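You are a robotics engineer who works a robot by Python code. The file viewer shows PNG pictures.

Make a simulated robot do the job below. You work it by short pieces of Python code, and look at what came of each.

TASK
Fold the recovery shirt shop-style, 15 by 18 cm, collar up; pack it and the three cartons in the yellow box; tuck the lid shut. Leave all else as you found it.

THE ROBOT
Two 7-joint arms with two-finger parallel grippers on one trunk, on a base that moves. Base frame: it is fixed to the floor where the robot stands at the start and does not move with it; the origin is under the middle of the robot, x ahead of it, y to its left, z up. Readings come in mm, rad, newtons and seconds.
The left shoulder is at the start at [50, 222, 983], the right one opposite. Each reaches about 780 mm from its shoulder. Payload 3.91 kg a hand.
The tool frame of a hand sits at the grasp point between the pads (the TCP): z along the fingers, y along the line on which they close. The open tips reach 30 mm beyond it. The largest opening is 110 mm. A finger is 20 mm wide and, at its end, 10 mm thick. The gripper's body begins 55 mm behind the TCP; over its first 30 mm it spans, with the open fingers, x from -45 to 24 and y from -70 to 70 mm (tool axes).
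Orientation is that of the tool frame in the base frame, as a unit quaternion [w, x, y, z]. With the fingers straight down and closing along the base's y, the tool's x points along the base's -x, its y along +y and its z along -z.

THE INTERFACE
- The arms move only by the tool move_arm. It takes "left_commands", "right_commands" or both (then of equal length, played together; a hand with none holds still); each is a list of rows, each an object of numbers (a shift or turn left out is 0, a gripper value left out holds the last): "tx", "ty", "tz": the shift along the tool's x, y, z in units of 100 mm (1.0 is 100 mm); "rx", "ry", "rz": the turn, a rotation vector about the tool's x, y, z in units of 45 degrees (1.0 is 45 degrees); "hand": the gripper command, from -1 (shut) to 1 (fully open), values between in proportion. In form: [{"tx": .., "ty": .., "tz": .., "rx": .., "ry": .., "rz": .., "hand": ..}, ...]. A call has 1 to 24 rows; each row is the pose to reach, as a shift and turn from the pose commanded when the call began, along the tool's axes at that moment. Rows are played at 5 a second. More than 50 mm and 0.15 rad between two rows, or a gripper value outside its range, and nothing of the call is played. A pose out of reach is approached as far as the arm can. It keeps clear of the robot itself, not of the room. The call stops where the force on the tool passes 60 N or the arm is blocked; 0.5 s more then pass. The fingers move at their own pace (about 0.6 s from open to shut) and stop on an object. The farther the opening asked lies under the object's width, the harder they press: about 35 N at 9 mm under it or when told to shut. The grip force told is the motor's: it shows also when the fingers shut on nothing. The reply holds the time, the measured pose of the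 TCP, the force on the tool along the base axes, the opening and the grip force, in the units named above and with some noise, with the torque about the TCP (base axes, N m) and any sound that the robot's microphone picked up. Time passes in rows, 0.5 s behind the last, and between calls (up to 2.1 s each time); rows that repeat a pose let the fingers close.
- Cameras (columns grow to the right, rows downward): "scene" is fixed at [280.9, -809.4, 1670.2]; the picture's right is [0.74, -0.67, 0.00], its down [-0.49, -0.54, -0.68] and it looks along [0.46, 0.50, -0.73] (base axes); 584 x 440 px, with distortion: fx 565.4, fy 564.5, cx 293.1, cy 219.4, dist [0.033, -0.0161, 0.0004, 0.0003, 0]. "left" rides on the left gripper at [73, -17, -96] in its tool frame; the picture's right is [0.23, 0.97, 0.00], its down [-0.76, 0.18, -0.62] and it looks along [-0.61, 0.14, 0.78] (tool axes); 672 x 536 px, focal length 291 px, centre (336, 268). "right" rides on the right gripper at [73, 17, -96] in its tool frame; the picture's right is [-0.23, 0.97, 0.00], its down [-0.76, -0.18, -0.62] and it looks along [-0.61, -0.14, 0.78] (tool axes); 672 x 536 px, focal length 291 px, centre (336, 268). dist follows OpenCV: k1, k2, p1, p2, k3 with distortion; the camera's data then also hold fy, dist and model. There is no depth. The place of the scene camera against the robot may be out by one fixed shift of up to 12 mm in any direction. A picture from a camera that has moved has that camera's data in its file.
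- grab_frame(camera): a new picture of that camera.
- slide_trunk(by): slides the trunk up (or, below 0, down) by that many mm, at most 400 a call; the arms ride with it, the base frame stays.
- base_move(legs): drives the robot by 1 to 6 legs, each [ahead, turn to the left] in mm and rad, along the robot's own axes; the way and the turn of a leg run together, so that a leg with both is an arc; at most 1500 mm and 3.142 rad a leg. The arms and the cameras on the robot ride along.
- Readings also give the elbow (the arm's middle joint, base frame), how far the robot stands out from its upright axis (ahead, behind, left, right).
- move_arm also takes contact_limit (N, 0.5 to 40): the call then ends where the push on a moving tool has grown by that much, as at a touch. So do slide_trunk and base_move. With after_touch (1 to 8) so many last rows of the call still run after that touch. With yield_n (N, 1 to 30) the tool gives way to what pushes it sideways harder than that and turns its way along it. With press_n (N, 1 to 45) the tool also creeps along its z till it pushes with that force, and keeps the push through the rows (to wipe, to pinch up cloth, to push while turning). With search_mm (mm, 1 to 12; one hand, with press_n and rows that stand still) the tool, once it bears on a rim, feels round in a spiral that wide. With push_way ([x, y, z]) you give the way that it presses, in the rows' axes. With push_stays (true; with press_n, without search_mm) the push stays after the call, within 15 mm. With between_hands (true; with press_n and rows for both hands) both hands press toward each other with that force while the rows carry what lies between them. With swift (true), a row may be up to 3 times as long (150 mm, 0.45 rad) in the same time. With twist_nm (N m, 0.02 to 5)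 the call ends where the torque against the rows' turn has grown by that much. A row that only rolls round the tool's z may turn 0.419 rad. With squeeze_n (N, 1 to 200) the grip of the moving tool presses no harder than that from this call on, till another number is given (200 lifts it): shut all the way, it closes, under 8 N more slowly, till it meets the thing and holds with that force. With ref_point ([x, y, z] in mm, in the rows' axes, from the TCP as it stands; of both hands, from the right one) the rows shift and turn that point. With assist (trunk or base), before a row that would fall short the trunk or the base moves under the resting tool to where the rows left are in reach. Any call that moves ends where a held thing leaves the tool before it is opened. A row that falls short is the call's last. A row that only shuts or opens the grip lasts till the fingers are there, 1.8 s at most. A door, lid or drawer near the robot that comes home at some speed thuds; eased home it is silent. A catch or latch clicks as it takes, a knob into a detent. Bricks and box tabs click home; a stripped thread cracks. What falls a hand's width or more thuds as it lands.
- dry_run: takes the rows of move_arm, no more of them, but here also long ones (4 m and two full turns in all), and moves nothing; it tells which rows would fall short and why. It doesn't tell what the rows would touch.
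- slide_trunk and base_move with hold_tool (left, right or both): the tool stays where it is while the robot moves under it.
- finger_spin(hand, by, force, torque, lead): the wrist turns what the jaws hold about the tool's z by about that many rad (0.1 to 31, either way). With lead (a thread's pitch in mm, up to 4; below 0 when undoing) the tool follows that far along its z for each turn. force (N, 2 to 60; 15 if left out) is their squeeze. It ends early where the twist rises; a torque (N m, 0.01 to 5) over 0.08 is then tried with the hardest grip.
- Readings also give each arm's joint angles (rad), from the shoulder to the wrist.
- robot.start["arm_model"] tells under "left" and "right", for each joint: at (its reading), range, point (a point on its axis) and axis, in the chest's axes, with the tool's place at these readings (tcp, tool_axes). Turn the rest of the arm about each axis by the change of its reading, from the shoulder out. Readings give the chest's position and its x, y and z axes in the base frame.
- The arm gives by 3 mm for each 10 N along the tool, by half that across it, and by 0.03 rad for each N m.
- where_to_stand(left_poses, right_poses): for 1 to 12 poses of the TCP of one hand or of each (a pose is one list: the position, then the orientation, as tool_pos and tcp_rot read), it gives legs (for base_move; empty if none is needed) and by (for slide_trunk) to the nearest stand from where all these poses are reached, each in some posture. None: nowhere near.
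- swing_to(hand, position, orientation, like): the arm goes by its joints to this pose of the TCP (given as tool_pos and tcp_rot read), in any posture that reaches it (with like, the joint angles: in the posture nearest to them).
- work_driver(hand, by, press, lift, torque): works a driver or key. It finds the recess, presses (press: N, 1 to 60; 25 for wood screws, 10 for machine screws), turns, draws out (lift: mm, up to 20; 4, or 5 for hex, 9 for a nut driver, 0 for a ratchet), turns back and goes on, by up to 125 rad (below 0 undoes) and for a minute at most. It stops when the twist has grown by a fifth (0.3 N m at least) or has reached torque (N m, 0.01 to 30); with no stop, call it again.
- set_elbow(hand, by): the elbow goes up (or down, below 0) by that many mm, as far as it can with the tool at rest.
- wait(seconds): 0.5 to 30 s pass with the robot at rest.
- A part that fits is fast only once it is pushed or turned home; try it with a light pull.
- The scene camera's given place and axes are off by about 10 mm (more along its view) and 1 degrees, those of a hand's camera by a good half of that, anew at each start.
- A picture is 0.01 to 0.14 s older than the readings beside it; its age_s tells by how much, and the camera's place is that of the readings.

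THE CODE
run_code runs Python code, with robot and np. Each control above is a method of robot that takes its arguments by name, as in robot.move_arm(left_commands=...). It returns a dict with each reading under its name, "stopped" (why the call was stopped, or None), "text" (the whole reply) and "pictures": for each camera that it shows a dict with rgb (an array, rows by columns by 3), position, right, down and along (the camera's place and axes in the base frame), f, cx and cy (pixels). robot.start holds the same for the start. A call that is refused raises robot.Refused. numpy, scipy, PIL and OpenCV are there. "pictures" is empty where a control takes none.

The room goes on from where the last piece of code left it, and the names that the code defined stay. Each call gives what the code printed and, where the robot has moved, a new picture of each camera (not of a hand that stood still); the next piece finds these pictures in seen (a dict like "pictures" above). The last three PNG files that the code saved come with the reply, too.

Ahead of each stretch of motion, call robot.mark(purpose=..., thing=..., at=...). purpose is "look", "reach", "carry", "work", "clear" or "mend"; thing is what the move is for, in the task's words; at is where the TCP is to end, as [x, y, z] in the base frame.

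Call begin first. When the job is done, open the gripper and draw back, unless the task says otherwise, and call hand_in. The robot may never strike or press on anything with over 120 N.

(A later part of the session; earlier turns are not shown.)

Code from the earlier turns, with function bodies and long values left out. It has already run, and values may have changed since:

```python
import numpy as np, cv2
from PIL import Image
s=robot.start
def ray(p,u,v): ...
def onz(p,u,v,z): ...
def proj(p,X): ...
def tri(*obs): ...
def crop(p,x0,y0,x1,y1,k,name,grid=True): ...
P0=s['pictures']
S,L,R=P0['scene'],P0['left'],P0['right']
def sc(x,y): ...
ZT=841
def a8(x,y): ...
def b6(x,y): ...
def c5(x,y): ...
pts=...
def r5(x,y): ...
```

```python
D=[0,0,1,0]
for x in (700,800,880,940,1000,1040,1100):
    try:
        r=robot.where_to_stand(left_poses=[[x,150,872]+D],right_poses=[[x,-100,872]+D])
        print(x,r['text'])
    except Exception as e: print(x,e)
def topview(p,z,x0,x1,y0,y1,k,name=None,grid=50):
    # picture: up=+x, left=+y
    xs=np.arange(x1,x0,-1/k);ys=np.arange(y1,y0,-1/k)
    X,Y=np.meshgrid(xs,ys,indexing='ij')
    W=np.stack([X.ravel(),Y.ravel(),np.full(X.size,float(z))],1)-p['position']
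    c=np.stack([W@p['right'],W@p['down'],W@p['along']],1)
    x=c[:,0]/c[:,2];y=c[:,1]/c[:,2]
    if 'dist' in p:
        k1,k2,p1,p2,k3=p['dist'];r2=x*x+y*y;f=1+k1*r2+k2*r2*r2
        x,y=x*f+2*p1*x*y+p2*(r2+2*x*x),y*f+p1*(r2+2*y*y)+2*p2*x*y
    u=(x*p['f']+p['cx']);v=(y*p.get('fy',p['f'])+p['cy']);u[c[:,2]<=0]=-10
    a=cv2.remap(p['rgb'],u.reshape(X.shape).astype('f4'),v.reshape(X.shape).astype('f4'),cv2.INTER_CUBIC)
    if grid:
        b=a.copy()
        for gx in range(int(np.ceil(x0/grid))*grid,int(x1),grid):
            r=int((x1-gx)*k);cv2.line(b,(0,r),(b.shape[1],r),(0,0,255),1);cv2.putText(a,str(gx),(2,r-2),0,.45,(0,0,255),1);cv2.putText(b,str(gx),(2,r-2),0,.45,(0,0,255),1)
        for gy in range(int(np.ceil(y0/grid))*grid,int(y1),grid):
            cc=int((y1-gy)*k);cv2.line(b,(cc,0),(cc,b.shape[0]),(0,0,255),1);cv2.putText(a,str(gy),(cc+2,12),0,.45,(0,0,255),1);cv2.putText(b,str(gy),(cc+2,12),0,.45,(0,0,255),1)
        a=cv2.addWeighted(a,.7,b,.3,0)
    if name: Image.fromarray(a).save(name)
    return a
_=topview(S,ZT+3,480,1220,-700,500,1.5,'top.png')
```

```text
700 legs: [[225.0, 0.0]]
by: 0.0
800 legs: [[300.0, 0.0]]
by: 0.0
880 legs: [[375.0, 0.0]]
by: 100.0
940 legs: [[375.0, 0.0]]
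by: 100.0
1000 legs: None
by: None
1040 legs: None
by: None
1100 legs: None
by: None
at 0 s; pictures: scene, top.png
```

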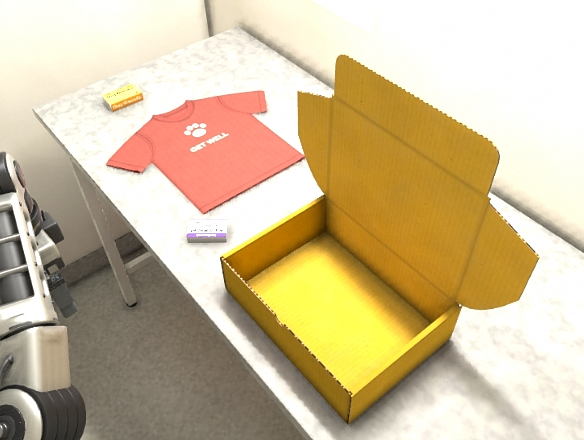

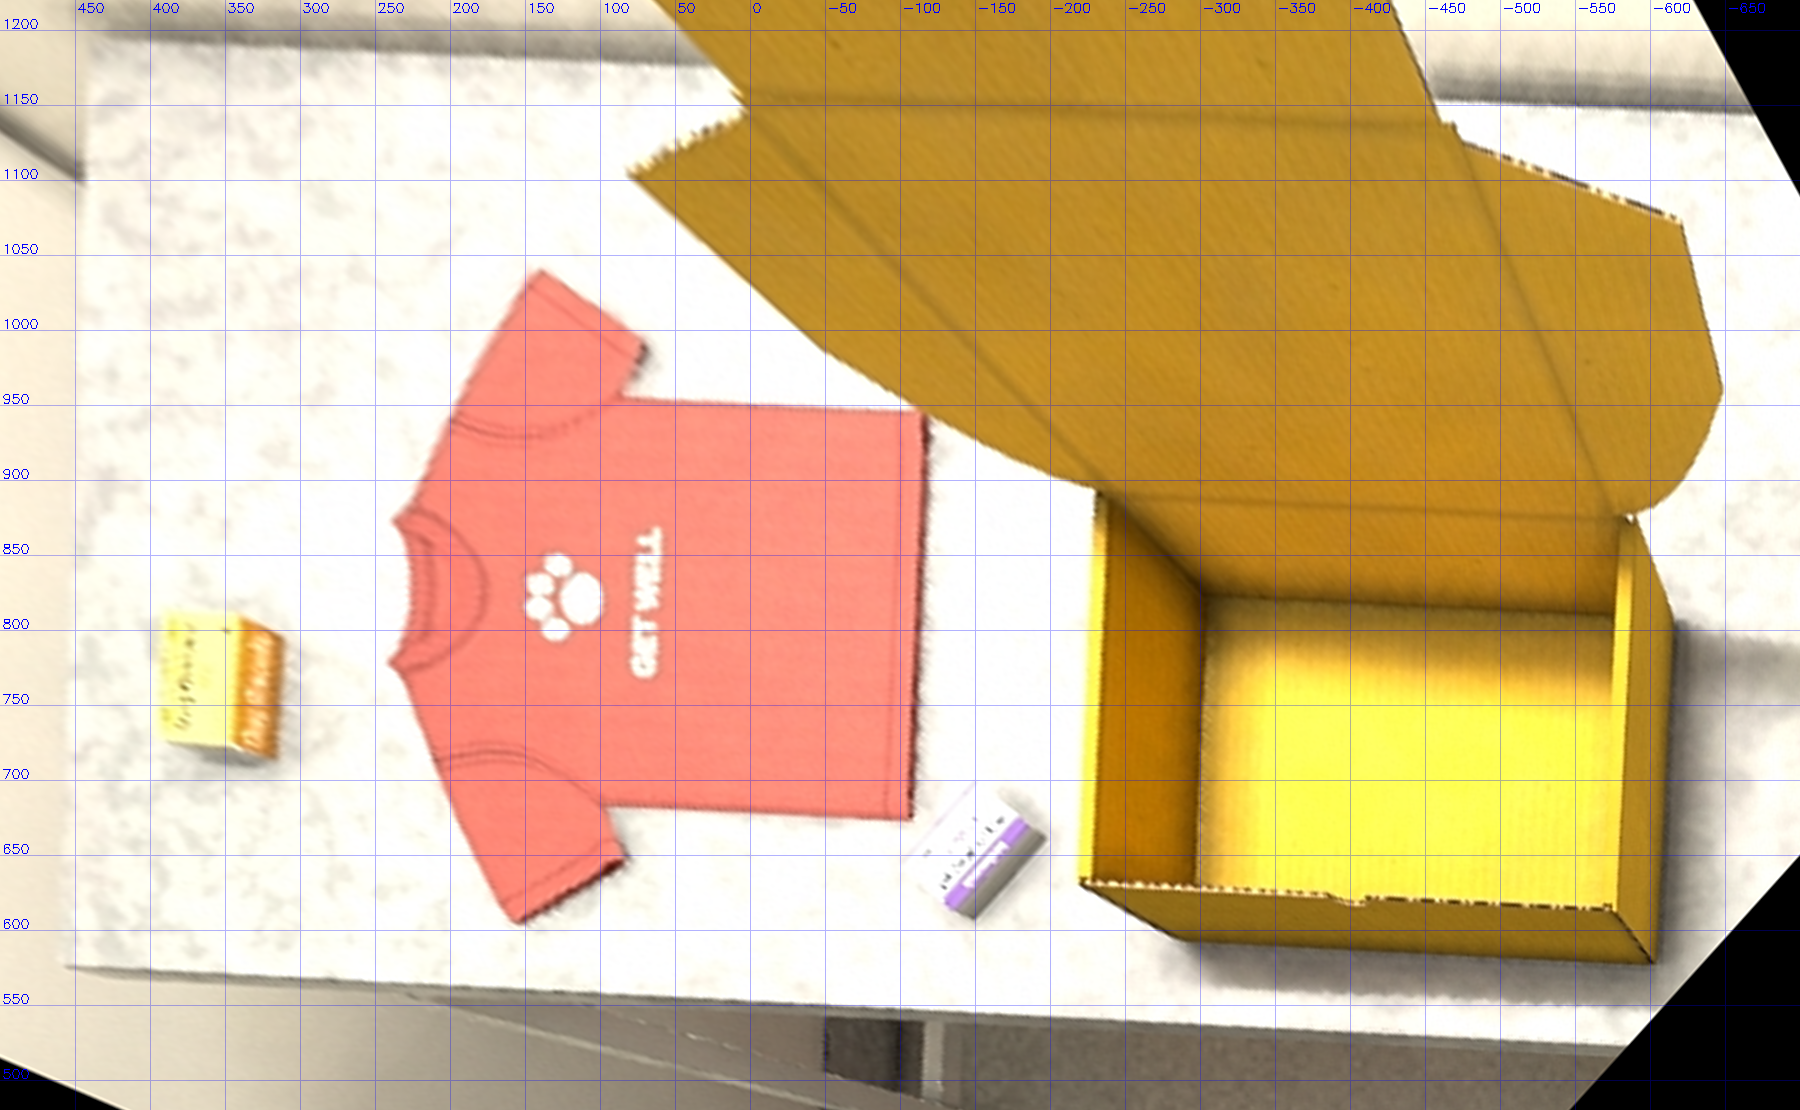

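```python
from scipy.spatial.transform import Rotation as Rot, Slerp
from scipy.optimize import least_squares
print('leg foot',onz(S,*sc(395,915),0).round(0),onz(L,394,158,0).round(0),onz(R,536,113,0).round(0),'right leg',onz(R,174,175,0).round(0))
print('wall',onz(S,*sc(215,865),0).round(0),onz(S,*sc(330,795),0).round(0),onz(L,470,135,0).round(0),onz(L,535,0,0).round(0))
# box frame
B0=np.array([594,-284.,ZT]); yaw=np.radians(-2.9)
ex=np.array([np.cos(yaw),np.sin(yaw),0]);ey=np.array([-np.sin(yaw),np.cos(yaw),0]);ez=np.array([0,0,1.])
def onplane(p,u,v,P,n):
    o,d=ray(p,u,v);return o+d*((P-o)@n)/(d@n)
def tobox(X): X=X-B0;return np.array([X@ex,X@ey,X[2]]).round(0)
H=onz(S,*c5(240,795),ZT+84);H2=onz(S,*c5(885,1305),ZT+84);print('hinge',H,H2,tobox(H),tobox(H2))
for ang in (0,3,6,9,12):
    a=np.radians(ang);n=ex*np.cos(a)-ez*np.sin(a)
    print(ang,[tobox(onplane(S,*c5(*v),H,n)) for v in [(262,275),(1050,795),(90,258),(92,475),(1297,1085),(1195,1298),(300,72),(1085,520)]])
AM=s['arm_model']
def fk(h,q,chest):
    m=AM[h];T=np.eye(4);pts=[]
    for i in range(7):
        ax=np.array(m['axis'][i]);ax=ax/np.linalg.norm(ax);p=np.array(m['point'][i])
        pts.append(T[:3,:3]@p+T[:3,3])
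        Rm=Rot.from_rotvec(ax*(q[i]-m['at'][i])).as_matrix();A=np.eye(4);A[:3,:3]=Rm;A[:3,3]=p-Rm@p;T=T@A
    pos=T[:3,:3]@np.array(m['tcp'])+T[:3,3];Rt=T[:3,:3]@np.array(m['tool_axes']).T
    c,yw=chest;Rz=Rot.from_euler('z',yw).as_matrix()
    return Rz@pos+c,Rz@Rt,np.array(pts)@Rz.T+c
def ik(h,pos,Rt,chest,q0,w=2.):
    rg=np.array(AM[h]['range']);q0=np.clip(q0,rg[:,0]+.011,rg[:,1]-.011)
    def f(q):
        p,Rm,_=fk(h,q,chest);return np.r_[p-pos,300*Rot.from_matrix(Rm@Rt.T).as_rotvec(),w*(q-q0)]
    r=least_squares(f,q0,bounds=(rg[:,0]+.01,rg[:,1]-.01));e=f(r.x)
    return r.x,np.linalg.norm(e[:3]),np.linalg.norm(e[3:6])/300
def Rdown(yawdeg,tilt=0,tdir=0):
    # yaw: turn about vertical from start pose; tilt: fingers lean toward azimuth tdir
    R0=Rot.from_euler('z',yawdeg,degrees=True).as_matrix()@np.diag([-1.,1,-1])
    t=np.radians(tdir);ax=np.array([np.sin(t),-np.cos(t),0])
    return Rot.from_rotvec(ax*np.radians(tilt)).as_matrix()@R0
def quat(Rm): x,y,z,w=Rot.from_matrix(Rm).as_quat();return [float(w),float(x),float(y),float(z)]
def mat(q): return Rot.from_quat([q[1],q[2],q[3],q[0]]).as_matrix()
print(Rdown(0,30)[:,2])
for base in [(360,0,1100),(360,80,1100),(360,80,1200)]:
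  for h,p in (('left',[897,205,872]),('right',[887,-95,872])):
    for yw in (90,-90):
        q,e,er=ik(h,np.array(p),Rdown(yw),(np.array(base,float),0),np.array(AM[h]['at']))
        print(base,h,yw,q.round(2),round(e,1),round(er,3),fk(h,q,(np.array(base,float),0))[2][3].round(0))
```

```text
leg foot [626. 419.   0.] [618. 412.   0.] [634. 440.   0.] right leg [ 545. -879.    0.]
wall [505. 628.   0.] [661. 630.   0.] [476. 655.   0.] [101. 652.   0.]
hinge [ 829.80712195 -300.45808162  925.        ] [ 820.02689586 -600.44427167  925.        ] [236.  -5.  84.] [ 242. -305.   84.]
0 [array([236.,   0., 311.]), array([ 236., -301.,  313.]), array([236.,  85., 273.]), array([236.,  83., 181.]), array([ 236., -387.,  277.]), array([ 236., -389.,  186.]), array([236., -10., 387.]), array([ 236., -286.,  394.])]
3 [array([248.,  12., 300.]), array([ 248., -296.,  302.]), array([246.,  96., 263.]), array([241.,  89., 175.]), array([ 246., -385.,  267.]), array([ 241., -387.,  180.]), array([252.,   5., 374.]), array([ 252., -279.,  381.])]
6 [array([258.,  23., 290.]), array([ 258., -291.,  292.]), array([254., 106., 254.]), array([245.,  94., 170.]), array([ 255., -382.,  258.]), array([ 246., -386.,  175.]), array([266.,  19., 363.]), array([ 266., -272.,  369.])]
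9 [array([267.,  33., 280.]), array([ 268., -287.,  282.]), array([262., 116., 246.]), array([249.,  98., 165.]), array([ 263., -380.,  250.]), array([ 250., -385.,  170.]), array([279.,  33., 351.]), array([ 280., -265.,  358.])]
12 [array([276.,  42., 272.]), array([ 277., -283.,  274.]), array([269., 124., 238.]), array([253., 102., 161.]), array([ 270., -378.,  242.]), array([ 254., -384.,  165.]), array([291.,  45., 341.]), array([ 292., -259.,  348.])]
[ 0.5        0.        -0.8660254]
(360, 0, 1100) left 90 [ 1.55  0.61 -1.66  1.31 -1.56  1.47 -0.87] 0.0 0.0 [ 666.  375. 1092.]
(360, 0, 1100) left -90 [ 2.08  0.41 -2.56  1.92 -1.81  0.71 -2.99] 83.9 0.407 [ 660.  331. 1220.]
(360, 0, 1100) right 90 [ 2.11  0.14 -2.56  1.84 -1.58  0.59 -2.99] 69.8 0.352 [ 672. -252. 1239.]
(360, 0, 1100) right -90 [ 1.51  0.36 -1.6   1.27 -1.61  1.51 -0.66] 0.0 0.0 [ 695. -310. 1081.]
(360, 80, 1100) left 90 [ 1.55  0.42 -1.67  1.25 -1.56  1.47 -0.73] 0.0 0.0 [ 690.  404. 1092.]
(360, 80, 1100) left -90 [ 2.1   0.21 -2.56  1.85 -1.65  0.62 -2.99] 74.2 0.371 [ 672.  355. 1233.]
(360, 80, 1100) right 90 [ 2.1   0.34 -2.56  1.92 -1.75  0.68 -2.99] 77.2 0.376 [ 664. -233. 1228.]
(360, 80, 1100) right -90 [ 1.5   0.57 -1.58  1.36 -1.62  1.51 -0.78] 0.0 0.0 [ 671. -286. 1081.]
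(360, 80, 1200) left 90 [ 1.37  0.36 -1.7   1.13 -1.66  1.3  -0.77] 0.0 0.0 [ 689.  389. 1140.]
(360, 80, 1200) left -90 [ 1.85  0.2  -2.56  1.69 -1.78  0.6  -2.99] 62.5 0.321 [ 697.  352. 1264.]
(360, 80, 1200) right 90 [ 1.84  0.33 -2.56  1.75 -1.88  0.63 -2.99] 63.7 0.326 [ 689. -230. 1261.]
(360, 80, 1200) right -90 [ 1.32  0.52 -1.62  1.25 -1.73  1.34 -0.82] 0.0 0.0 [ 670. -272. 1131.]
at 0 s; pictures: none, as the robot has not moved
```

```python
def endpose(legs,x=0,y=0,th=0):
    for d,a in legs:
        if abs(a)<1e-6: x+=d*np.cos(th);y+=d*np.sin(th)
        else:
            r=d/a;x+=r*(np.sin(th+a)-np.sin(th));y-=r*(np.cos(th+a)-np.cos(th));th+=a
    return round(x),round(y),round(th,3)
QL,QR=quat(Rdown(90)),quat(Rdown(-90))
for x,yl,yr in [(895,205,-90),(930,400,100),(930,450,150),(930,520,220),(900,520,220),(860,520,220),(960,222,-222),(980,222,-222)]:
    r=robot.where_to_stand(left_poses=[[x,yl,872]+QL],right_poses=[[x,yr,872]+QR])
    print(x,yl,yr,r['legs'],r['by'],endpose(r['legs']) if r['legs'] is not None else None)
```

```text
895 205 -90 [[0.0, 0.197], [382.4, 0.0], [0.0, -0.197]] 100.0 (375, 75, 0.0)
930 400 100 [[0.0, 0.38], [403.9, 0.0], [0.0, -0.38]] 100.0 (375, 150, 0.0)
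930 450 150 [[0.0, 0.38], [403.9, 0.0], [0.0, -0.38]] 100.0 (375, 150, 0.0)
930 520 220 None None None
900 520 220 [[0.0, 0.38], [403.9, 0.0], [0.0, -0.119]] 100.0 (375, 150, 0.261)
860 520 220 [[0.0, 0.38], [403.9, 0.0], [0.0, -0.38]] 100.0 (375, 150, 0.0)
960 222 -222 [[375.0, 0.0]] 100.0 (375, 0, 0)
980 222 -222 [[375.0, 0.0]] 100.0 (375, 0, 0)
at 0 s; pictures: scene
```

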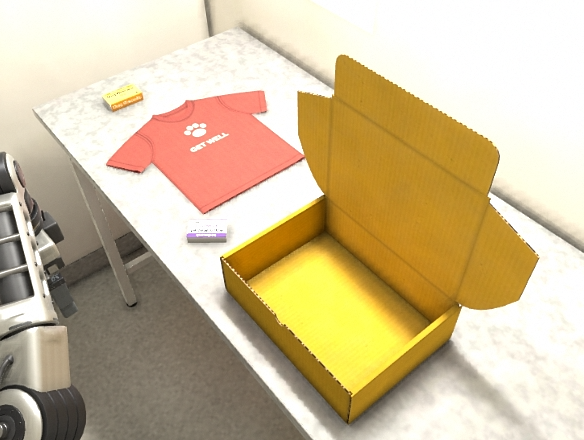

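```python
def tcp_from_tip(tip,Rm): return np.array(tip,float)-30*Rm[:,2]
path=[(893,0,841,0),(920,15,950,10),(960,30,1080,30),(975,40,1165,45),(900,40,1100,45),(800,40,1000,40),(700,40,900,35),(655,40,848,30),(935,20,841,0),(670,20,850,25)]
for bx,by,bz in [(360,110,1130),(360,110,1190),(360,110,1235)]:
    print(bx,by,bz)
    for h,y0,yw in (('left',190,90),('right',-94,-90)):
        q=np.array([1.4,.4,-1.6,1.2,-1.6,1.4,-.75]);out=[]
        for x,dy,z,t in path:
            Rm=Rdown(yw,t);ch=(np.array([bx,by,bz],float),0)
            q,e,er=ik(h,tcp_from_tip([x,y0+dy,z],Rm),Rm,ch,q,w=1)
            print('  ',h,(x,z,t),q.round(2),round(e,1),fk(h,q,ch)[2][3].round(0))
```

```text
360 110 1130
   left (893, 841, 0) [ 1.46  0.3  -1.62  1.18 -1.64  1.45 -0.68] 0.0 [ 698.  400. 1096.]
   left (920, 950, 10) [ 1.64  0.38 -1.56  1.3  -1.66  1.52 -0.64] 0.0 [ 693.  423. 1150.]
   left (960, 1080, 30) [ 1.84  0.44 -1.5   1.39 -1.79  1.49 -0.62] 0.0 [ 677.  442. 1204.]
   left (975, 1165, 45) [ 1.94  0.49 -1.47  1.46 -1.92  1.43 -0.59] 0.0 [ 663.  455. 1230.]
   left (900, 1100, 45) [ 1.88  0.65 -1.51  1.91 -2.01  1.48 -0.31] 0.0 [ 647.  497. 1206.]
   left (800, 1000, 40) [ 1.75  0.74 -1.59  2.32 -2.11  1.56  0.01] 0.0 [ 640.  518. 1170.]
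   left (700, 900, 35) [ 1.35  0.66 -1.62  2.5  -2.4   1.77  0.21] 18.3 [ 651.  499. 1074.]
   left (655, 848, 30) [ 0.99  0.63 -1.57  2.5  -2.63  1.87  0.15] 24.8 [621. 492. 992.]
   left (935, 841, 0) [ 1.25  0.18 -1.14  0.91 -2.04  1.66 -0.93] 0.0 [ 694.  368. 1046.]
   left (670, 850, 25) [ 0.78  0.58 -1.27  2.5  -2.6   1.98 -0.05] 0.0 [596. 480. 950.]
   right (893, 841, 0) [ 1.46  0.61 -1.62  1.31 -1.63  1.44 -0.86] 0.0 [ 664. -266. 1100.]
   right (920, 950, 10) [ 1.64  0.61 -1.55  1.4  -1.65  1.51 -0.79] 0.0 [ 664. -268. 1147.]
   right (960, 1080, 30) [ 1.82  0.61 -1.48  1.45 -1.79  1.48 -0.72] 0.0 [ 657. -266. 1195.]
   right (975, 1165, 45) [ 1.92  0.6  -1.45  1.5  -1.92  1.42 -0.67] 0.0 [ 650. -265. 1221.]
   right (900, 1100, 45) [ 1.85  0.79 -1.48  1.95 -2.    1.46 -0.4 ] 0.0 [ 625. -309. 1194.]
   right (800, 1000, 40) [ 1.72  0.92 -1.56  2.37 -2.11  1.51 -0.11] 0.0 [ 604. -337. 1159.]
   right (700, 900, 35) [ 1.65  0.83 -1.91  2.5  -2.33  1.48  0.21] 34.1 [ 625. -319. 1140.]
   right (655, 848, 30) [ 1.51  0.75 -2.06  2.5  -2.49  1.48  0.35] 42.8 [ 638. -303. 1107.]
   right (935, 841, 0) [ 1.42  0.43 -1.53  1.02 -1.68  1.48 -0.98] 0.0 [ 686. -218. 1089.]
   right (670, 850, 25) [ 1.36  0.99 -1.79  2.5  -2.36  1.45  0.04] 27.4 [ 585. -350. 1088.]
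360 110 1190
   left (893, 841, 0) [ 1.36  0.26 -1.66  1.1  -1.69  1.35 -0.71] 0.0 [ 696.  390. 1127.]
   left (920, 950, 10) [ 1.54  0.38 -1.61  1.31 -1.72  1.42 -0.63] 0.0 [ 694.  424. 1182.]
   left (960, 1080, 30) [ 1.74  0.48 -1.55  1.47 -1.88  1.4  -0.55] 0.0 [ 680.  451. 1236.]
   left (975, 1165, 45) [ 1.84  0.54 -1.52  1.57 -2.02  1.37 -0.5 ] 0.0 [ 666.  467. 1262.]
   left (900, 1100, 45) [ 1.76  0.67 -1.56  1.98 -2.15  1.43 -0.23] 0.0 [ 651.  502. 1236.]
   left (800, 1000, 40) [ 1.59  0.74 -1.68  2.32 -2.32  1.52  0.07] 0.0 [ 644.  517. 1193.]
   left (700, 900, 35) [ 1.33  0.69 -1.9   2.5  -2.65  1.64  0.32] 0.0 [ 643.  507. 1125.]
   left (655, 848, 30) [ 1.19  0.65 -2.01  2.48 -2.78  1.64  0.4 ] 0.0 [ 636.  499. 1090.]
   left (935, 841, 0) [ 1.24  0.17 -1.35  0.81 -1.91  1.46 -0.95] 0.0 [ 692.  362. 1099.]
   left (670, 850, 25) [ 0.79  0.65 -1.5   2.4  -2.73  1.76  0.01] 0.0 [ 588.  497. 1016.]
   right (893, 841, 0) [ 1.36  0.57 -1.65  1.24 -1.68  1.33 -0.88] 0.0 [ 665. -256. 1133.]
   right (920, 950, 10) [ 1.54  0.62 -1.59  1.4  -1.72  1.4  -0.77] 0.0 [ 664. -268. 1181.]
   right (960, 1080, 30) [ 1.72  0.64 -1.52  1.53 -1.87  1.38 -0.66] 0.0 [ 657. -275. 1228.]
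   right (975, 1165, 45) [ 1.82  0.66 -1.48  1.62 -2.01  1.35 -0.58] 0.0 [ 650. -278. 1252.]
   right (900, 1100, 45) [ 1.73  0.82 -1.53  2.02 -2.14  1.39 -0.32] 0.0 [ 626. -315. 1225.]
   right (800, 1000, 40) [ 1.56  0.92 -1.65  2.38 -2.34  1.46 -0.05] 0.0 [ 606. -337. 1185.]
   right (700, 900, 35) [ 1.33  0.88 -1.91  2.5  -2.69  1.51  0.2 ] 15.1 [ 606. -330. 1134.]
   right (655, 848, 30) [ 1.18  0.86 -2.03  2.5  -2.85  1.51  0.28] 10.4 [ 598. -326. 1102.]
   right (935, 841, 0) [ 1.24  0.38 -1.37  0.93 -1.86  1.45 -1.03] 0.0 [ 680. -203. 1102.]
   right (670, 850, 25) [ 0.77  1.03 -1.46  2.5  -2.72  1.5  -0.09] 0.3 [ 529. -358. 1070.]
360 110 1235
   left (893, 841, 0) [ 1.28  0.22 -1.69  1.   -1.72  1.27 -0.75] 0.0 [ 692.  378. 1149.]
   left (920, 950, 10) [ 1.47  0.37 -1.64  1.28 -1.77  1.34 -0.62] 0.0 [ 693.  420. 1205.]
   left (960, 1080, 30) [ 1.66  0.49 -1.58  1.5  -1.95  1.33 -0.51] 0.0 [ 681.  454. 1259.]
   left (975, 1165, 45) [ 1.76  0.56 -1.55  1.63 -2.1   1.32 -0.43] 0.0 [ 668.  473. 1286.]
   left (900, 1100, 45) [ 1.67  0.68 -1.61  2.   -2.26  1.38 -0.17] 0.0 [ 653.  504. 1258.]
   left (800, 1000, 40) [ 1.48  0.73 -1.74  2.3  -2.48  1.48  0.1 ] 0.0 [ 644.  515. 1209.]
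   left (700, 900, 35) [ 1.2   0.68 -1.96  2.41 -2.82  1.58  0.32] 0.0 [ 633.  506. 1141.]
   left (655, 848, 30) [ 1.25  0.56 -2.22  2.36 -2.85  1.52  0.55] 0.0 [ 653.  477. 1141.]
   left (935, 841, 0) [ 1.21  0.11 -1.44  0.67 -1.87  1.34 -1.  ] 0.0 [ 689.  345. 1131.]
   left (670, 850, 25) [ 0.73  0.66 -1.57  2.29 -2.85  1.63  0.01] 0.0 [ 575.  499. 1050.]
   right (893, 841, 0) [ 1.28  0.53 -1.68  1.15 -1.7   1.24 -0.91] 0.0 [ 666. -244. 1157.]
   right (920, 950, 10) [ 1.46  0.6  -1.63  1.38 -1.76  1.32 -0.77] 0.0 [ 665. -265. 1206.]
   right (960, 1080, 30) [ 1.64  0.66 -1.56  1.56 -1.94  1.31 -0.62] 0.0 [ 657. -278. 1253.]
   right (975, 1165, 45) [ 1.74  0.68 -1.51  1.67 -2.1   1.3  -0.52] 0.0 [ 650. -284. 1276.]
   right (900, 1100, 45) [ 1.63  0.83 -1.57  2.04 -2.26  1.34 -0.27] 0.0 [ 626. -317. 1248.]
   right (800, 1000, 40) [ 1.43  0.91 -1.7   2.35 -2.5   1.41 -0.02] 0.0 [ 605. -336. 1205.]
   right (700, 900, 35) [ 1.39  0.82 -2.17  2.46 -2.85  1.43  0.37] 0.0 [ 618. -320. 1184.]
   right (655, 848, 30) [ 1.54  0.5  -2.56  2.41 -2.85  1.35  0.79] 4.1 [ 676. -245. 1210.]
   right (935, 841, 0) [ 1.28  0.33 -1.65  0.81 -1.66  1.26 -1.07] 0.0 [ 686. -189. 1151.]
   right (670, 850, 25) [ 0.84  1.   -1.68  2.39 -2.83  1.37 -0.  ] 0.0 [ 540. -353. 1115.]
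at 0 s; pictures: none, as the robot has not moved
```

```python
from scipy.interpolate import PchipInterpolator
ST={'r':s}
def upd(r):
    ST['r']=r;return r
def pose(h): r=ST['r'];return np.array(r[h+'_tool_pos'],float),mat(r[h+'_tcp_rot'])
def tip(h): p,Rm=pose(h);return p+30*Rm[:,2]
def show(r=None,hands=('left','right')):
    r=r or ST['r']
    print('t',r['t'],'stopped',r['stopped'],'base',r['robot x, y, heading'],'chest z',r['chest position'][2])
    for h in hands:
        Rm=mat(r[h+'_tcp_rot'])
        print(h,'tcp',r[h+'_tool_pos'],'tip',(np.array(r[h+'_tool_pos'])+30*Rm[:,2]).round(1),'z',Rm[:,2].round(2),'F',r[h+'_contact_force'],'open',r[h+'_opening'],'grip',r[h+'_grip_force'],'elbow',r[h+'_elbow'],'q',r[h+'_joint angles'])
    known=('t:','left_','right_','trunk travel','robot x','stands out','chest ')
    for l in r['text'].split('\n'):
        if l.strip() and not l.startswith(known): print('>>',l)
def hv(w): return float(np.clip(2*w/110-1,-1,1))
def torow(p0,R0,p,Rm,w=None):
    t=R0.T@(np.array(p)-p0)/100;rv=Rot.from_matrix(R0.T@Rm).as_rotvec()/(np.pi/4)
    d=dict(zip(('tx','ty','tz','rx','ry','rz'),map(float,np.r_[t,rv])))
    if w is not None: d['hand']=hv(w)
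    return d
def plan(W,step=42,astep=.125,n=None,ease=True,linear=False):
    """W: {hand:[(pos,R,opening or None),...]} same length; returns {hand:[(p,R,w)]}"""
    K={}
    for h,wp in W.items():
        p0,R0=pose(h);K[h]=[(p0,R0,None)]+[(np.array(a[0],float),a[1],a[2] if len(a)>2 else None) for a in wp]
    m=len(next(iter(K.values())))
    seg=np.array([max(max(np.linalg.norm(k[i+1][0]-k[i][0])/step,Rot.from_matrix(k[i][1].T@k[i+1][1]).magnitude()/astep) for k in K.values())+1e-3 for i in range(m-1)])
    T=np.r_[0,np.cumsum(seg)]
    N=n or int(np.ceil(T[-1]+(1.2 if ease else 0)))
    N=max(N,1)
    while True:
        v=np.ones(N)
        if ease and N>=4: v[0]=.55;v[-1]=.4;v[-2]=.8
        u=np.minimum(np.cumsum(v)/v.sum()*T[-1],T[-1]);out={};ok=True
        for h,k in K.items():
            Pk=np.array([a[0] for a in k])
            Pp=np.stack([np.interp(u,T,Pk[:,j]) for j in range(3)],1) if (linear or m==2) else PchipInterpolator(T,Pk)(u)
            Rr=Slerp(T,Rot.from_matrix([a[1] for a in k]))(u).as_matrix()
            ws=[a[2] for a in k]
            if all(x is None for x in ws): Wv=[None]*N
            else:
                first=next(i for i,x in enumerate(ws) if x is not None)
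                w0=ST.get(h+'_w',ST['r'][h+'_opening']);ww=[]
                for x in ws: w0=w0 if x is None else x;ww.append(w0)
                Wv=[None if uu<=T[first-1] else float(np.interp(uu,T,ww)) for uu in u]
            out[h]=list(zip(Pp,Rr,Wv))
            pp=np.vstack([k[0][0],Pp]);rr=[k[0][1]]+list(Rr)
            if np.linalg.norm(np.diff(pp,axis=0),axis=1).max()>49 or max(Rot.from_matrix(rr[i].T@rr[i+1]).magnitude() for i in range(N))>.147: ok=False
        if ok: return out
        N+=1
def rowsof(out,i0=0,i1=None):
    a={}
    for h,l in out.items():
        p0,R0=pose(h);a[h+'_commands']=[torow(p0,R0,*x) for x in l[i0:i1]]
    return a
def dry(W,**k):
    out=plan(W,**k);N=len(next(iter(out.values())))
    if N>24:
        idx=np.linspace(0,N-1,24).round().astype(int);out={h:[l[i] for i in idx] for h,l in out.items()}
    r=robot.dry_run(**rowsof(out));print('rows',N,r['text']);return r
def play(out,**kw):
    N=len(next(iter(out.values())));nc=int(np.ceil(N/24));ed=np.linspace(0,N,nc+1).round().astype(int)
    for i in range(nc):
        r=upd(robot.move_arm(**rowsof(out,ed[i],ed[i+1]),**kw))
        for h,l in out.items():
            ws=[x[2] for x in l[ed[i]:ed[i+1]] if x[2] is not None]
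            if ws: ST[h+'_w']=ws[-1]
        if r['stopped']: break
    return r
def go(W,step=42,astep=.125,n=None,ease=True,linear=False,**kw): return play(plan(W,step,astep,n,ease,linear),**kw)
def T_(tipp,Rm,w=None): return (tcp_from_tip(tipp,Rm),Rm,w)
def mark(p,t,at): robot.mark(purpose=p,thing=t,at=[float(x) for x in at])
mark('reach','recovery shirt',[897,190,872])
r=upd(robot.slide_trunk(by=200));show()
th=2*np.arctan2(107,340);rr=340/(2*np.sin(th));print(th,rr*th)
r=upd(robot.base_move(legs=[[rr*th,th],[rr*th,-th]]));show()
```

```text
t 3.0 stopped None base [1.0, 3.3, -0.001] chest z 1182.4
left tcp [384.0, 128.2, 1247.2] tip [ 384.   128.2 1217.2] z [ 0.  0. -1.] F [-0.2, -0.2, -0.1] open 109.7 grip 0.1 elbow [281.1, 363.7, 1307.1] q [2.047, 0.564, -1.33, 1.637, -1.093, 2.009, -1.908]
right tcp [354.4, -192.8, 1207.5] tip [ 354.4 -192.7 1177.5] z [ 0.  0. -1.] F [0.0, -0.9, -0.8] open 109.8 grip 0.2 elbow [250.2, -428.2, 1266.3] q [1.941, 0.824, -1.265, 1.899, -1.107, 2.011, -1.922]
0.60978646775107 181.0111236946395
t 6.8 stopped None base [340.3, 100.9, -0.012] chest z 1182.3
left tcp [727.6, 227.8, 1248.1] tip [ 727.7  227.8 1218.1] z [ 0. -0. -1.] F [-0.5, 0.3, -0.4] open 109.7 grip 0.0 elbow [627.8, 466.8, 1306.4] q [2.047, 0.564, -1.326, 1.634, -1.094, 2.011, -1.909]
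right tcp [695.1, -92.7, 1207.9] tip [ 695.1  -92.7 1177.9] z [ 0.  0. -1.] F [-0.4, 0.4, -0.3] open 109.8 grip 0.0 elbow [589.7, -325.9, 1264.3] q [1.943, 0.822, -1.264, 1.895, -1.105, 2.014, -1.92]
at 7 s; pictures: scene, right, left
```

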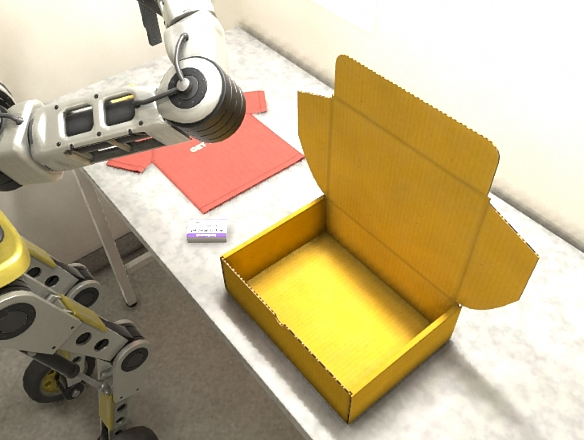

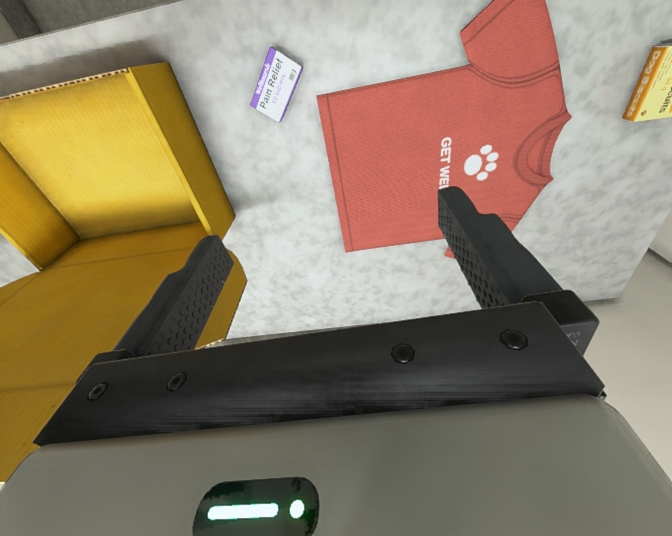

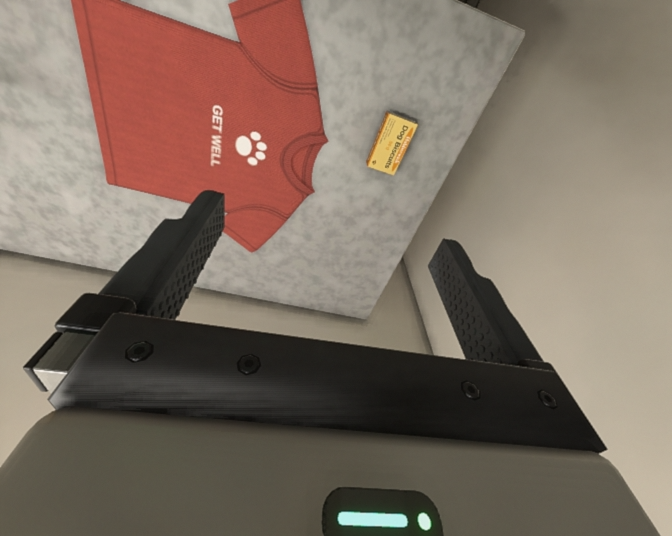

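```python
P1=dict(seen);L1,R1=P1['left'],P1['right']
crop(L1,60,0,440,270,4,'a.png');crop(R1,230,0,672,280,4,'b.png')
a=topview(L1,ZT+3,550,1080,-230,400,1.4);b=topview(R1,ZT+3,550,1080,-230,400,1.4)
Image.fromarray(np.hstack([a,b])).save('c.png')
```

```text
at 7 s; pictures: a.png, b.png, c.png
```

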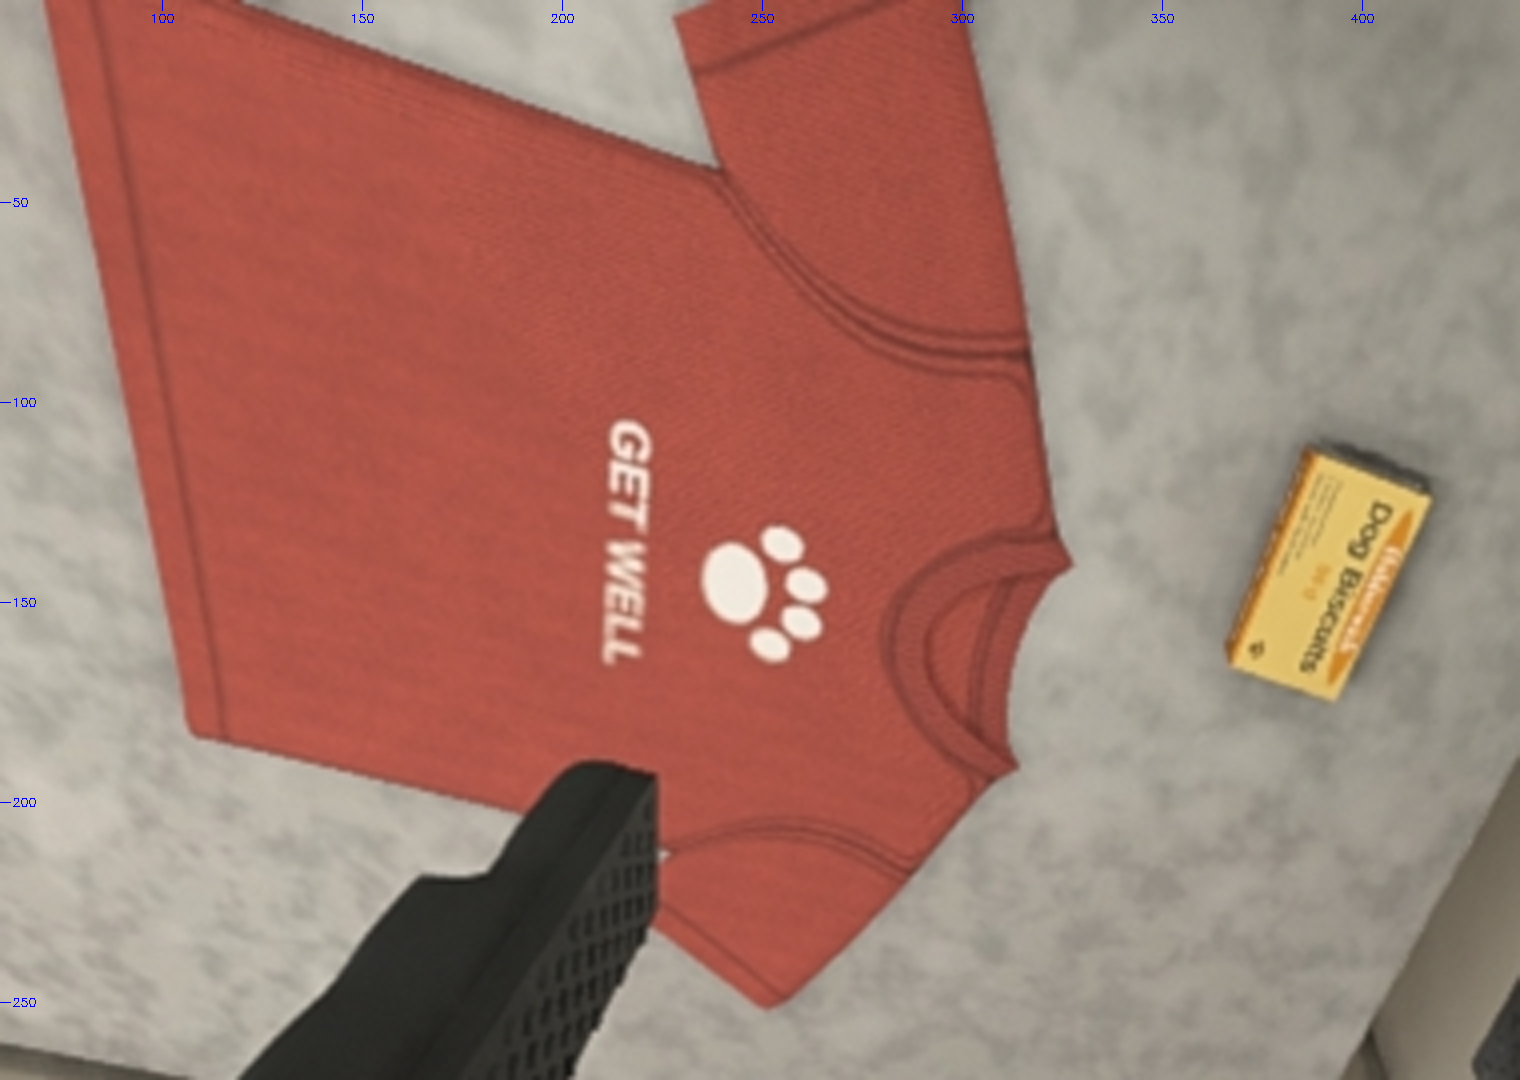

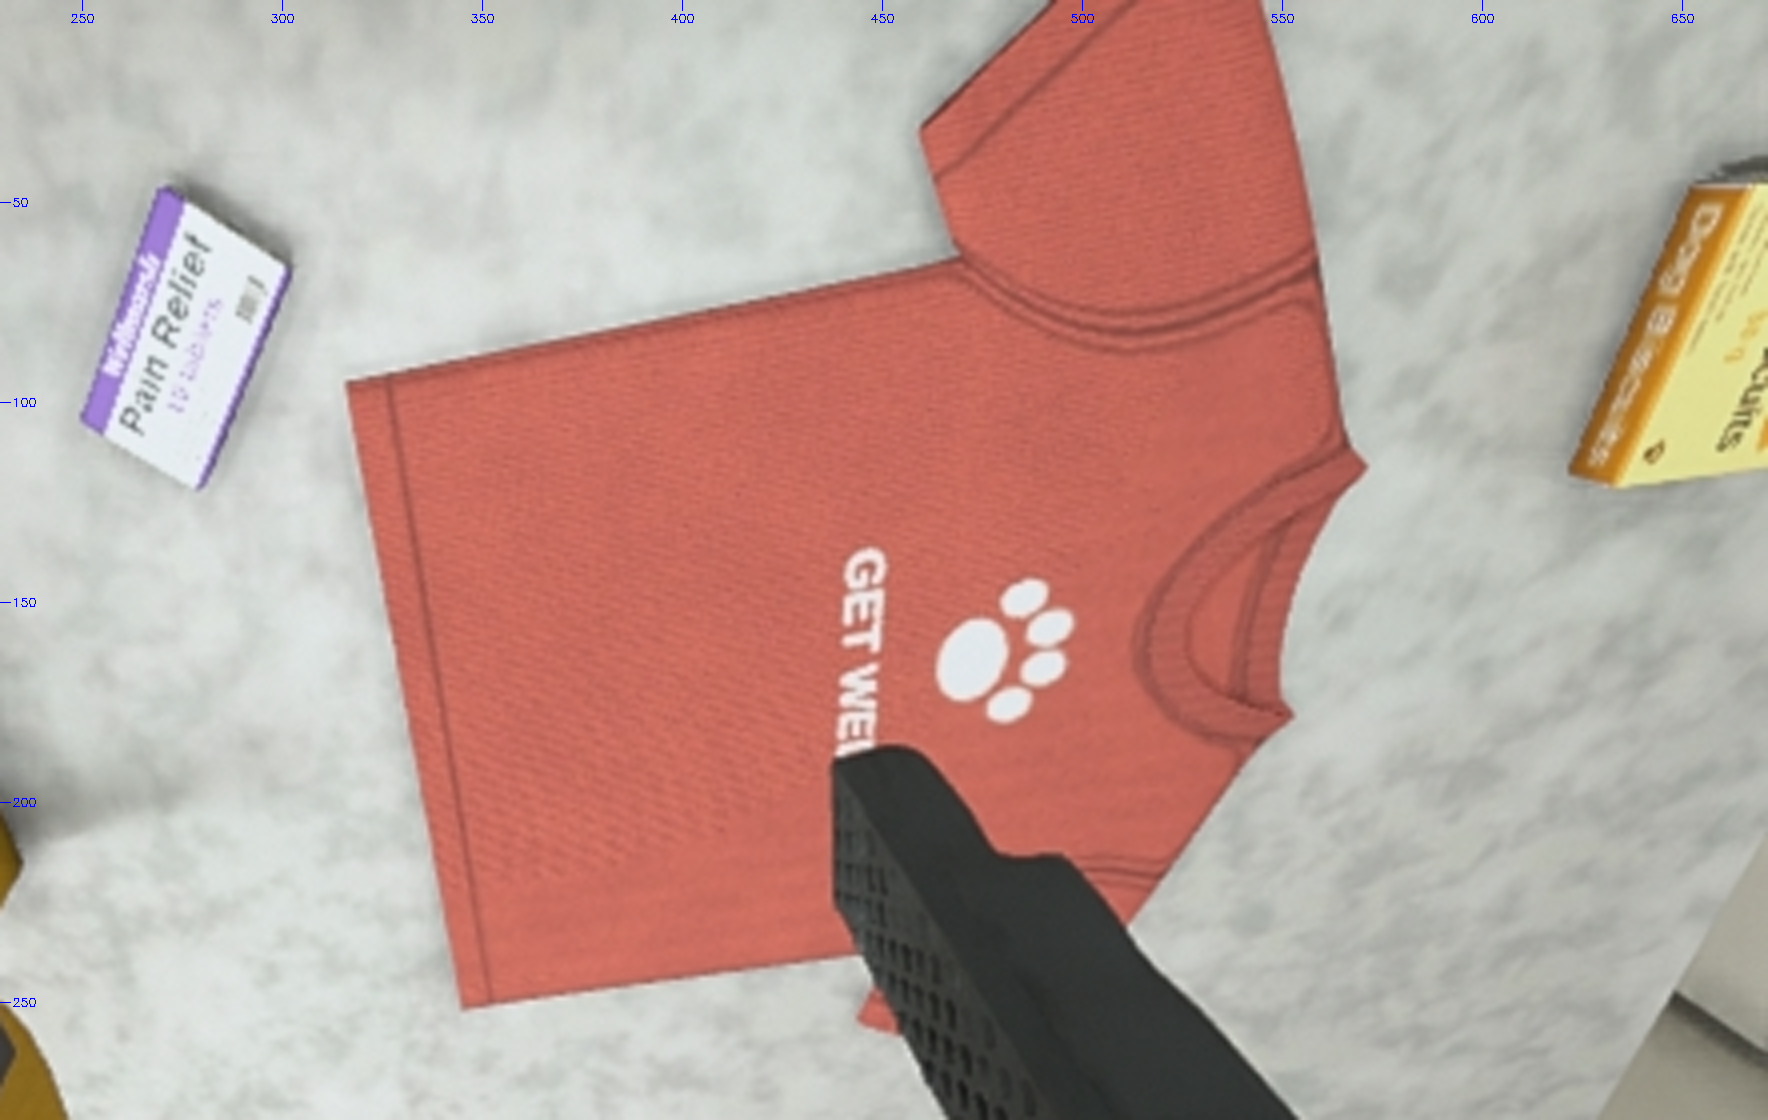

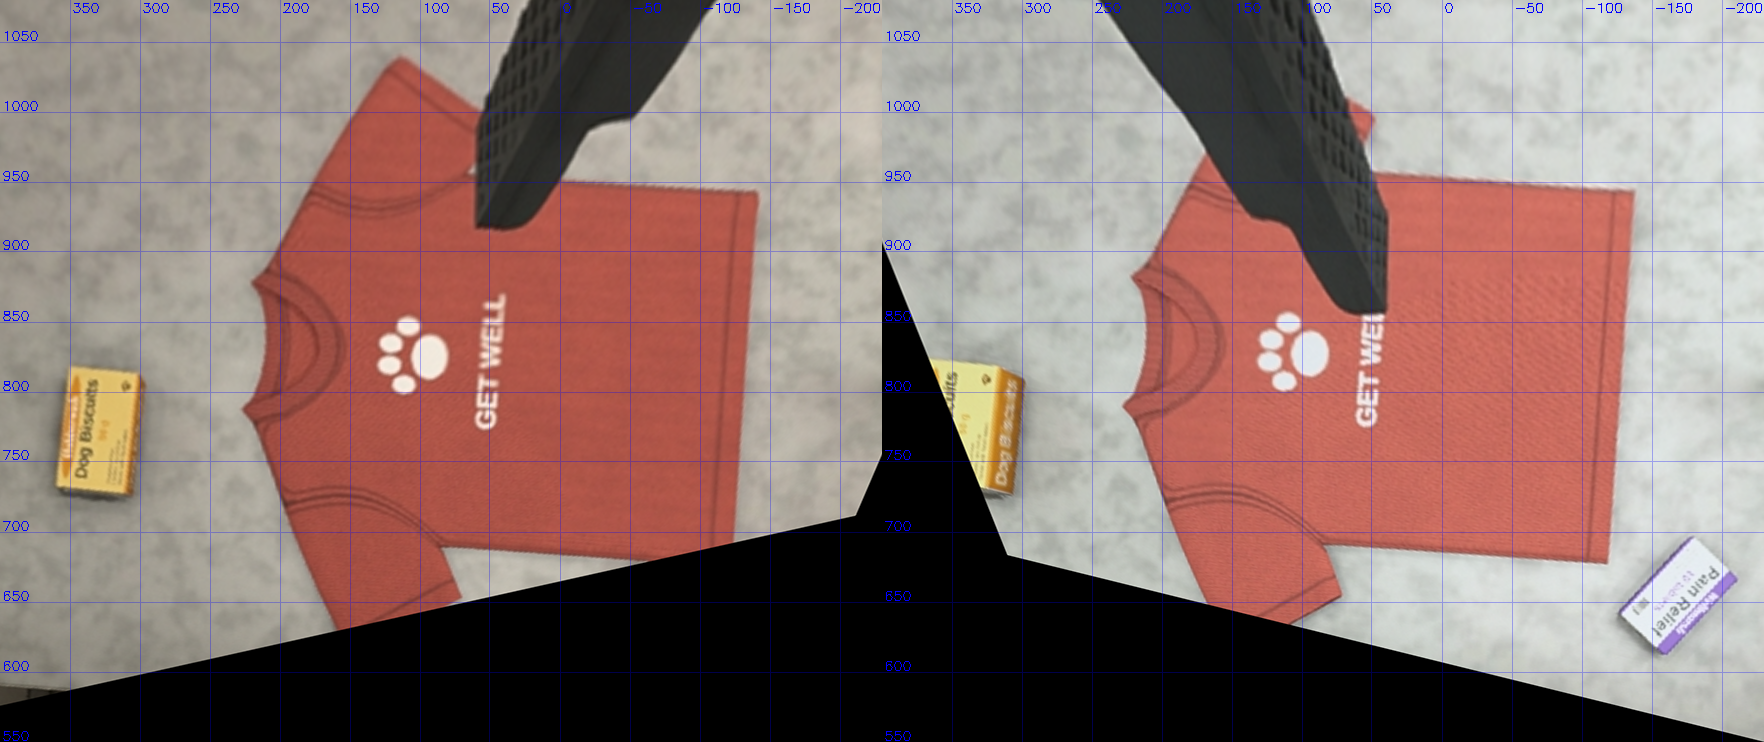

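```python
def cp(x0,y0,k): return lambda x,y:(x0+(x+.5)/k-.5,y0+(y+.5)/k-.5)
a=cp(60,0,4);b=cp(230,0,4)
M={}
for k,(u,v) in {'collar n':((1074,564),(1368,466)),'collar f':((1019,768),(1294,715)),'armpit n':((722,171),(958,259)),'slvbot n':((674,18),(919,130)),'hem f':((190,736),(462,1010)),'paw':((734,582),(972,659)),'seam n':((1030,352),(1317,260))}.items():
    M[k]=tri((L1,*a(*u)),(R1,*b(*v)));print(k,M[k])
for z in (845,848):
    print(z,'hem n',onz(R1,*b(346,382),z).round(1),'hem f',onz(R1,*b(462,1010),z).round(1),'armpit f',onz(L1,*a(668,855),z).round(1),'slv f',onz(L1,*a(770,1010),z).round(1))
print('flap',onz(R1,246,280,1020))
```

```text
collar n (array([788.2, 227.7, 845.5]), [1.0, 1.0])
collar f (array([879.3, 220.9, 846.2]), [1.3, 1.3])
armpit n (array([691.1,  85.6, 841.8]), [1.2, 1.2])
slvbot n (array([654.5,  71.3, 846.1]), [0.7, 0.7])
hem f (array([ 939.3, -136.1,  851.5]), [0.2, 0.2])
paw (array([824.7,  93.7, 847.1]), [1.1, 1.1])
seam n (array([719.3, 197.3, 844.5]), [0.6, 0.6])
845 hem n [ 677.5 -117.4  845. ] hem f [ 943.6 -137.   845. ] armpit f [957.7  65.6 845. ] slv f [1039.   116.7  845. ]
848 hem n [ 677.2 -117.2  848. ] hem f [ 941.5 -136.6  848. ] armpit f [955.9  66.5 848. ] slv f [1036.6  117.3  848. ]
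flap [ 833.58116339 -247.28473148 1020.        ]
at 7 s; pictures: none, as the robot has not moved
```

```python
ang=np.radians(-3.9);U=np.array([np.cos(ang),np.sin(ang),0]);V=np.array([-np.sin(ang),np.cos(ang),0]);O=np.array([810.3,-127.2,0])
pl=O+77*U+305*V;pr=O+77*U+18*V
RL,RR=Rdown(86.1),Rdown(-93.9)
Z=np.array([0,0,1.])
W={'left':[T_(pl+Z*960-U*25,Rdown(74),55),T_(pl+Z*868,RL,45)],'right':[T_(pr+Z*960-U*25+V*15,Rdown(-82),55),T_(pr+Z*868,RR,45)]}
d=dry(W)
```

```text
rows 15 every row is in reach
at 7 s; pictures: scene
```

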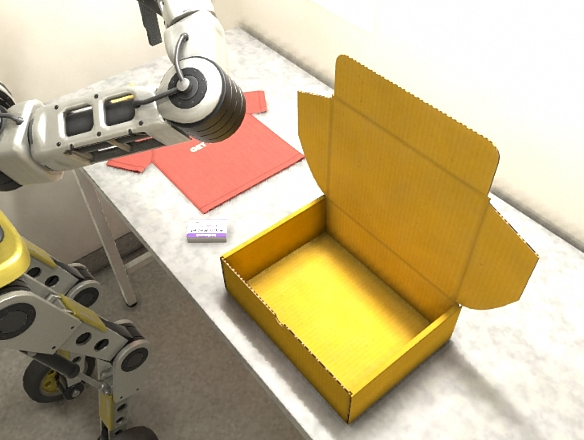

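```python
mark('reach','recovery shirt',pl+Z*875)
go(W);show()
```

```text
t 10.7 stopped None base [340.6, 101.0, -0.012] chest z 1178.1
left tcp [908.7, 173.1, 897.2] tip [908.8 173.2 867.2] z [ 0.  0. -1.] F [0.5, 1.0, -0.2] open 45.2 grip 0.1 elbow [693.7, 347.3, 1168.6] q [1.562, 0.152, -1.939, 0.929, -1.353, 1.272, -0.88]
right tcp [889.9, -115.7, 897.3] tip [ 889.9 -115.7  867.3] z [-0. -0. -1.] F [-0.5, -0.4, 0.0] open 45.0 grip 0.0 elbow [656.1, -258.5, 1174.6] q [1.592, 0.532, -1.932, 1.19, -1.419, 1.255, -0.881]
>> left joints allow a turn about the tool's z of: [2.094, -4.014]
>> right joints allow a turn about the tool's z of: [3.84, -2.094]
at 11 s; pictures: scene, right, left
```

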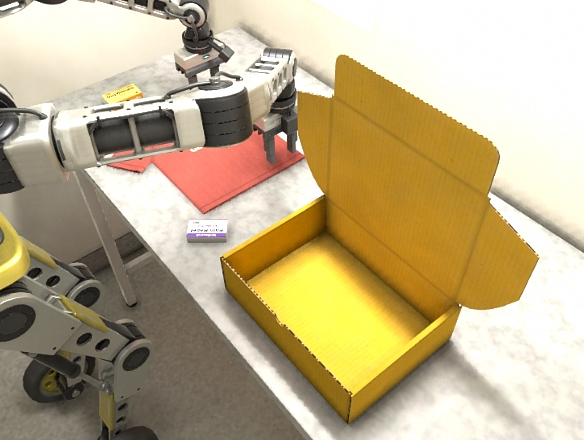

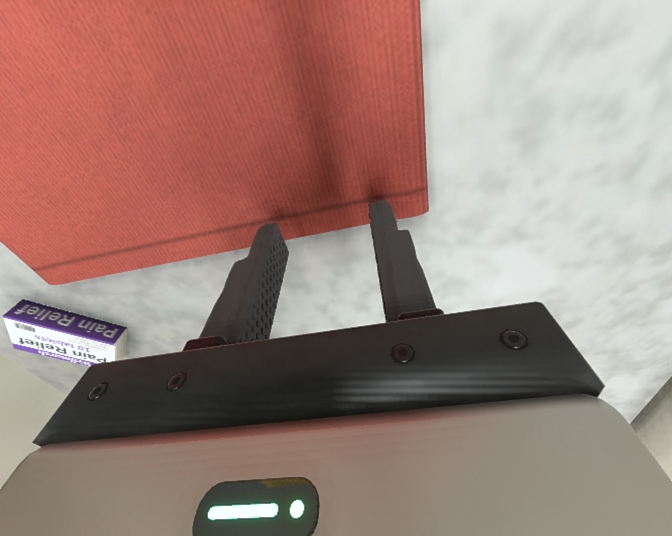

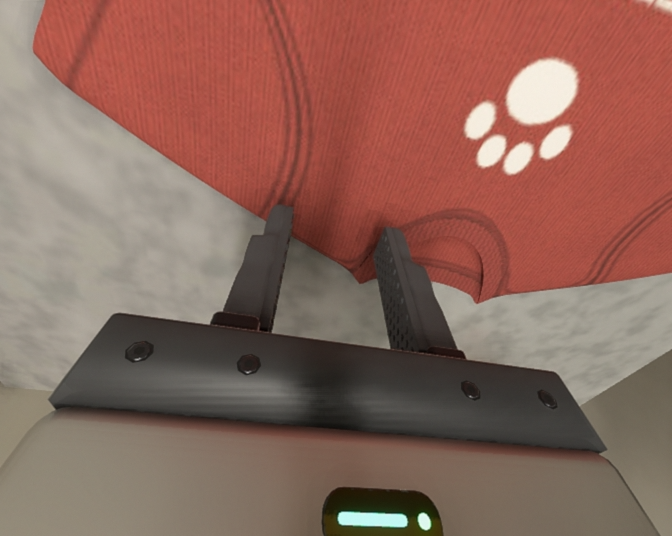

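```python
P2=dict(seen);L2,R2=P2['left'],P2['right']
print('hem f',tri((R2,428,211),(R1,*b(462,1010))),onz(R2,428,211,846))
print('hem n',tri((R2,52,284),(R1,*b(346,382))),onz(R2,52,284,846))
print('collar f',tri((L2,360,283),(L1,*cp(60,0,4)(1019,768))),onz(L2,360,283,846))
print('collar n',tri((L2,478,303),(L1,*cp(60,0,4)(1074,564))),onz(L2,478,303,846))
print('paw',tri((L2,542,91),(L1,*cp(60,0,4)(734,582))),onz(L2,542,91,846))
print('slv',onz(L2,35,55,846))
```

```text
hem f (array([ 940.1, -134.8,  846.4]), [2.8, 2.8]) [ 938.29687037 -132.45648016  846.        ]
hem n (array([ 677.8, -116.7,  840.2]), [1.2, 1.2]) [ 686.60514974 -112.78757514  846.        ]
collar f (array([881.9, 223.2, 843.6]), [3.3, 3.3]) [884.56596819 224.0503497  846.        ]
collar n (array([790.9, 230.9, 840.1]), [3.6, 3.6]) [797.50189196 229.02820413 846.        ]
paw (array([826.2,  97.8, 842.5]), [4.9, 4.9]) [830.10364297 102.38824341 846.        ]
slv [1041.70793857  124.08053372  846.        ]
at 11 s; pictures: none, as the robot has not moved
```

```python
mark('reach','recovery shirt',pl+Z*870)
W={'left':[T_(pl+Z*832,RL)],'right':[T_(pr+Z*832,RR)]}
go(W,n=7,ease=False,contact_limit=3);show()
```

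```text
t 12.6 stopped stopped in row 7 (left hand): the force on the tool changed by as much as was asked; the commanded pose now lies on the row's line, as far along as the tool got base [340.6, 100.9, -0.012] chest z 1178.0
left tcp [908.2, 170.2, 873.4] tip [908.2 170.1 843.4] z [-0. -0. -1.] F [0.3, 0.0, 1.5] open 45.2 grip 0.0 elbow [691.6, 342.1, 1151.0] q [1.511, 0.133, -1.944, 0.887, -1.365, 1.239, -0.894]
right tcp [886.7, -114.9, 873.4] tip [ 886.7 -115.   843.4] z [-0. -0. -1.] F [0.0, 0.5, 1.3] open 45.0 grip 0.0 elbow [653.7, -255.9, 1161.2] q [1.543, 0.522, -1.941, 1.173, -1.442, 1.211, -0.88]
>> left joints allow a turn about the tool's z of: [2.094, -4.014]
>> right joints allow a turn about the tool's z of: [3.84, -2.094]
>> stopped in row 7 (left hand): the force on the tool changed by as much as was asked; the commanded pose now lies on the row's line, as far along as the tool got
at 13 s; pictures: scene, right, left
```

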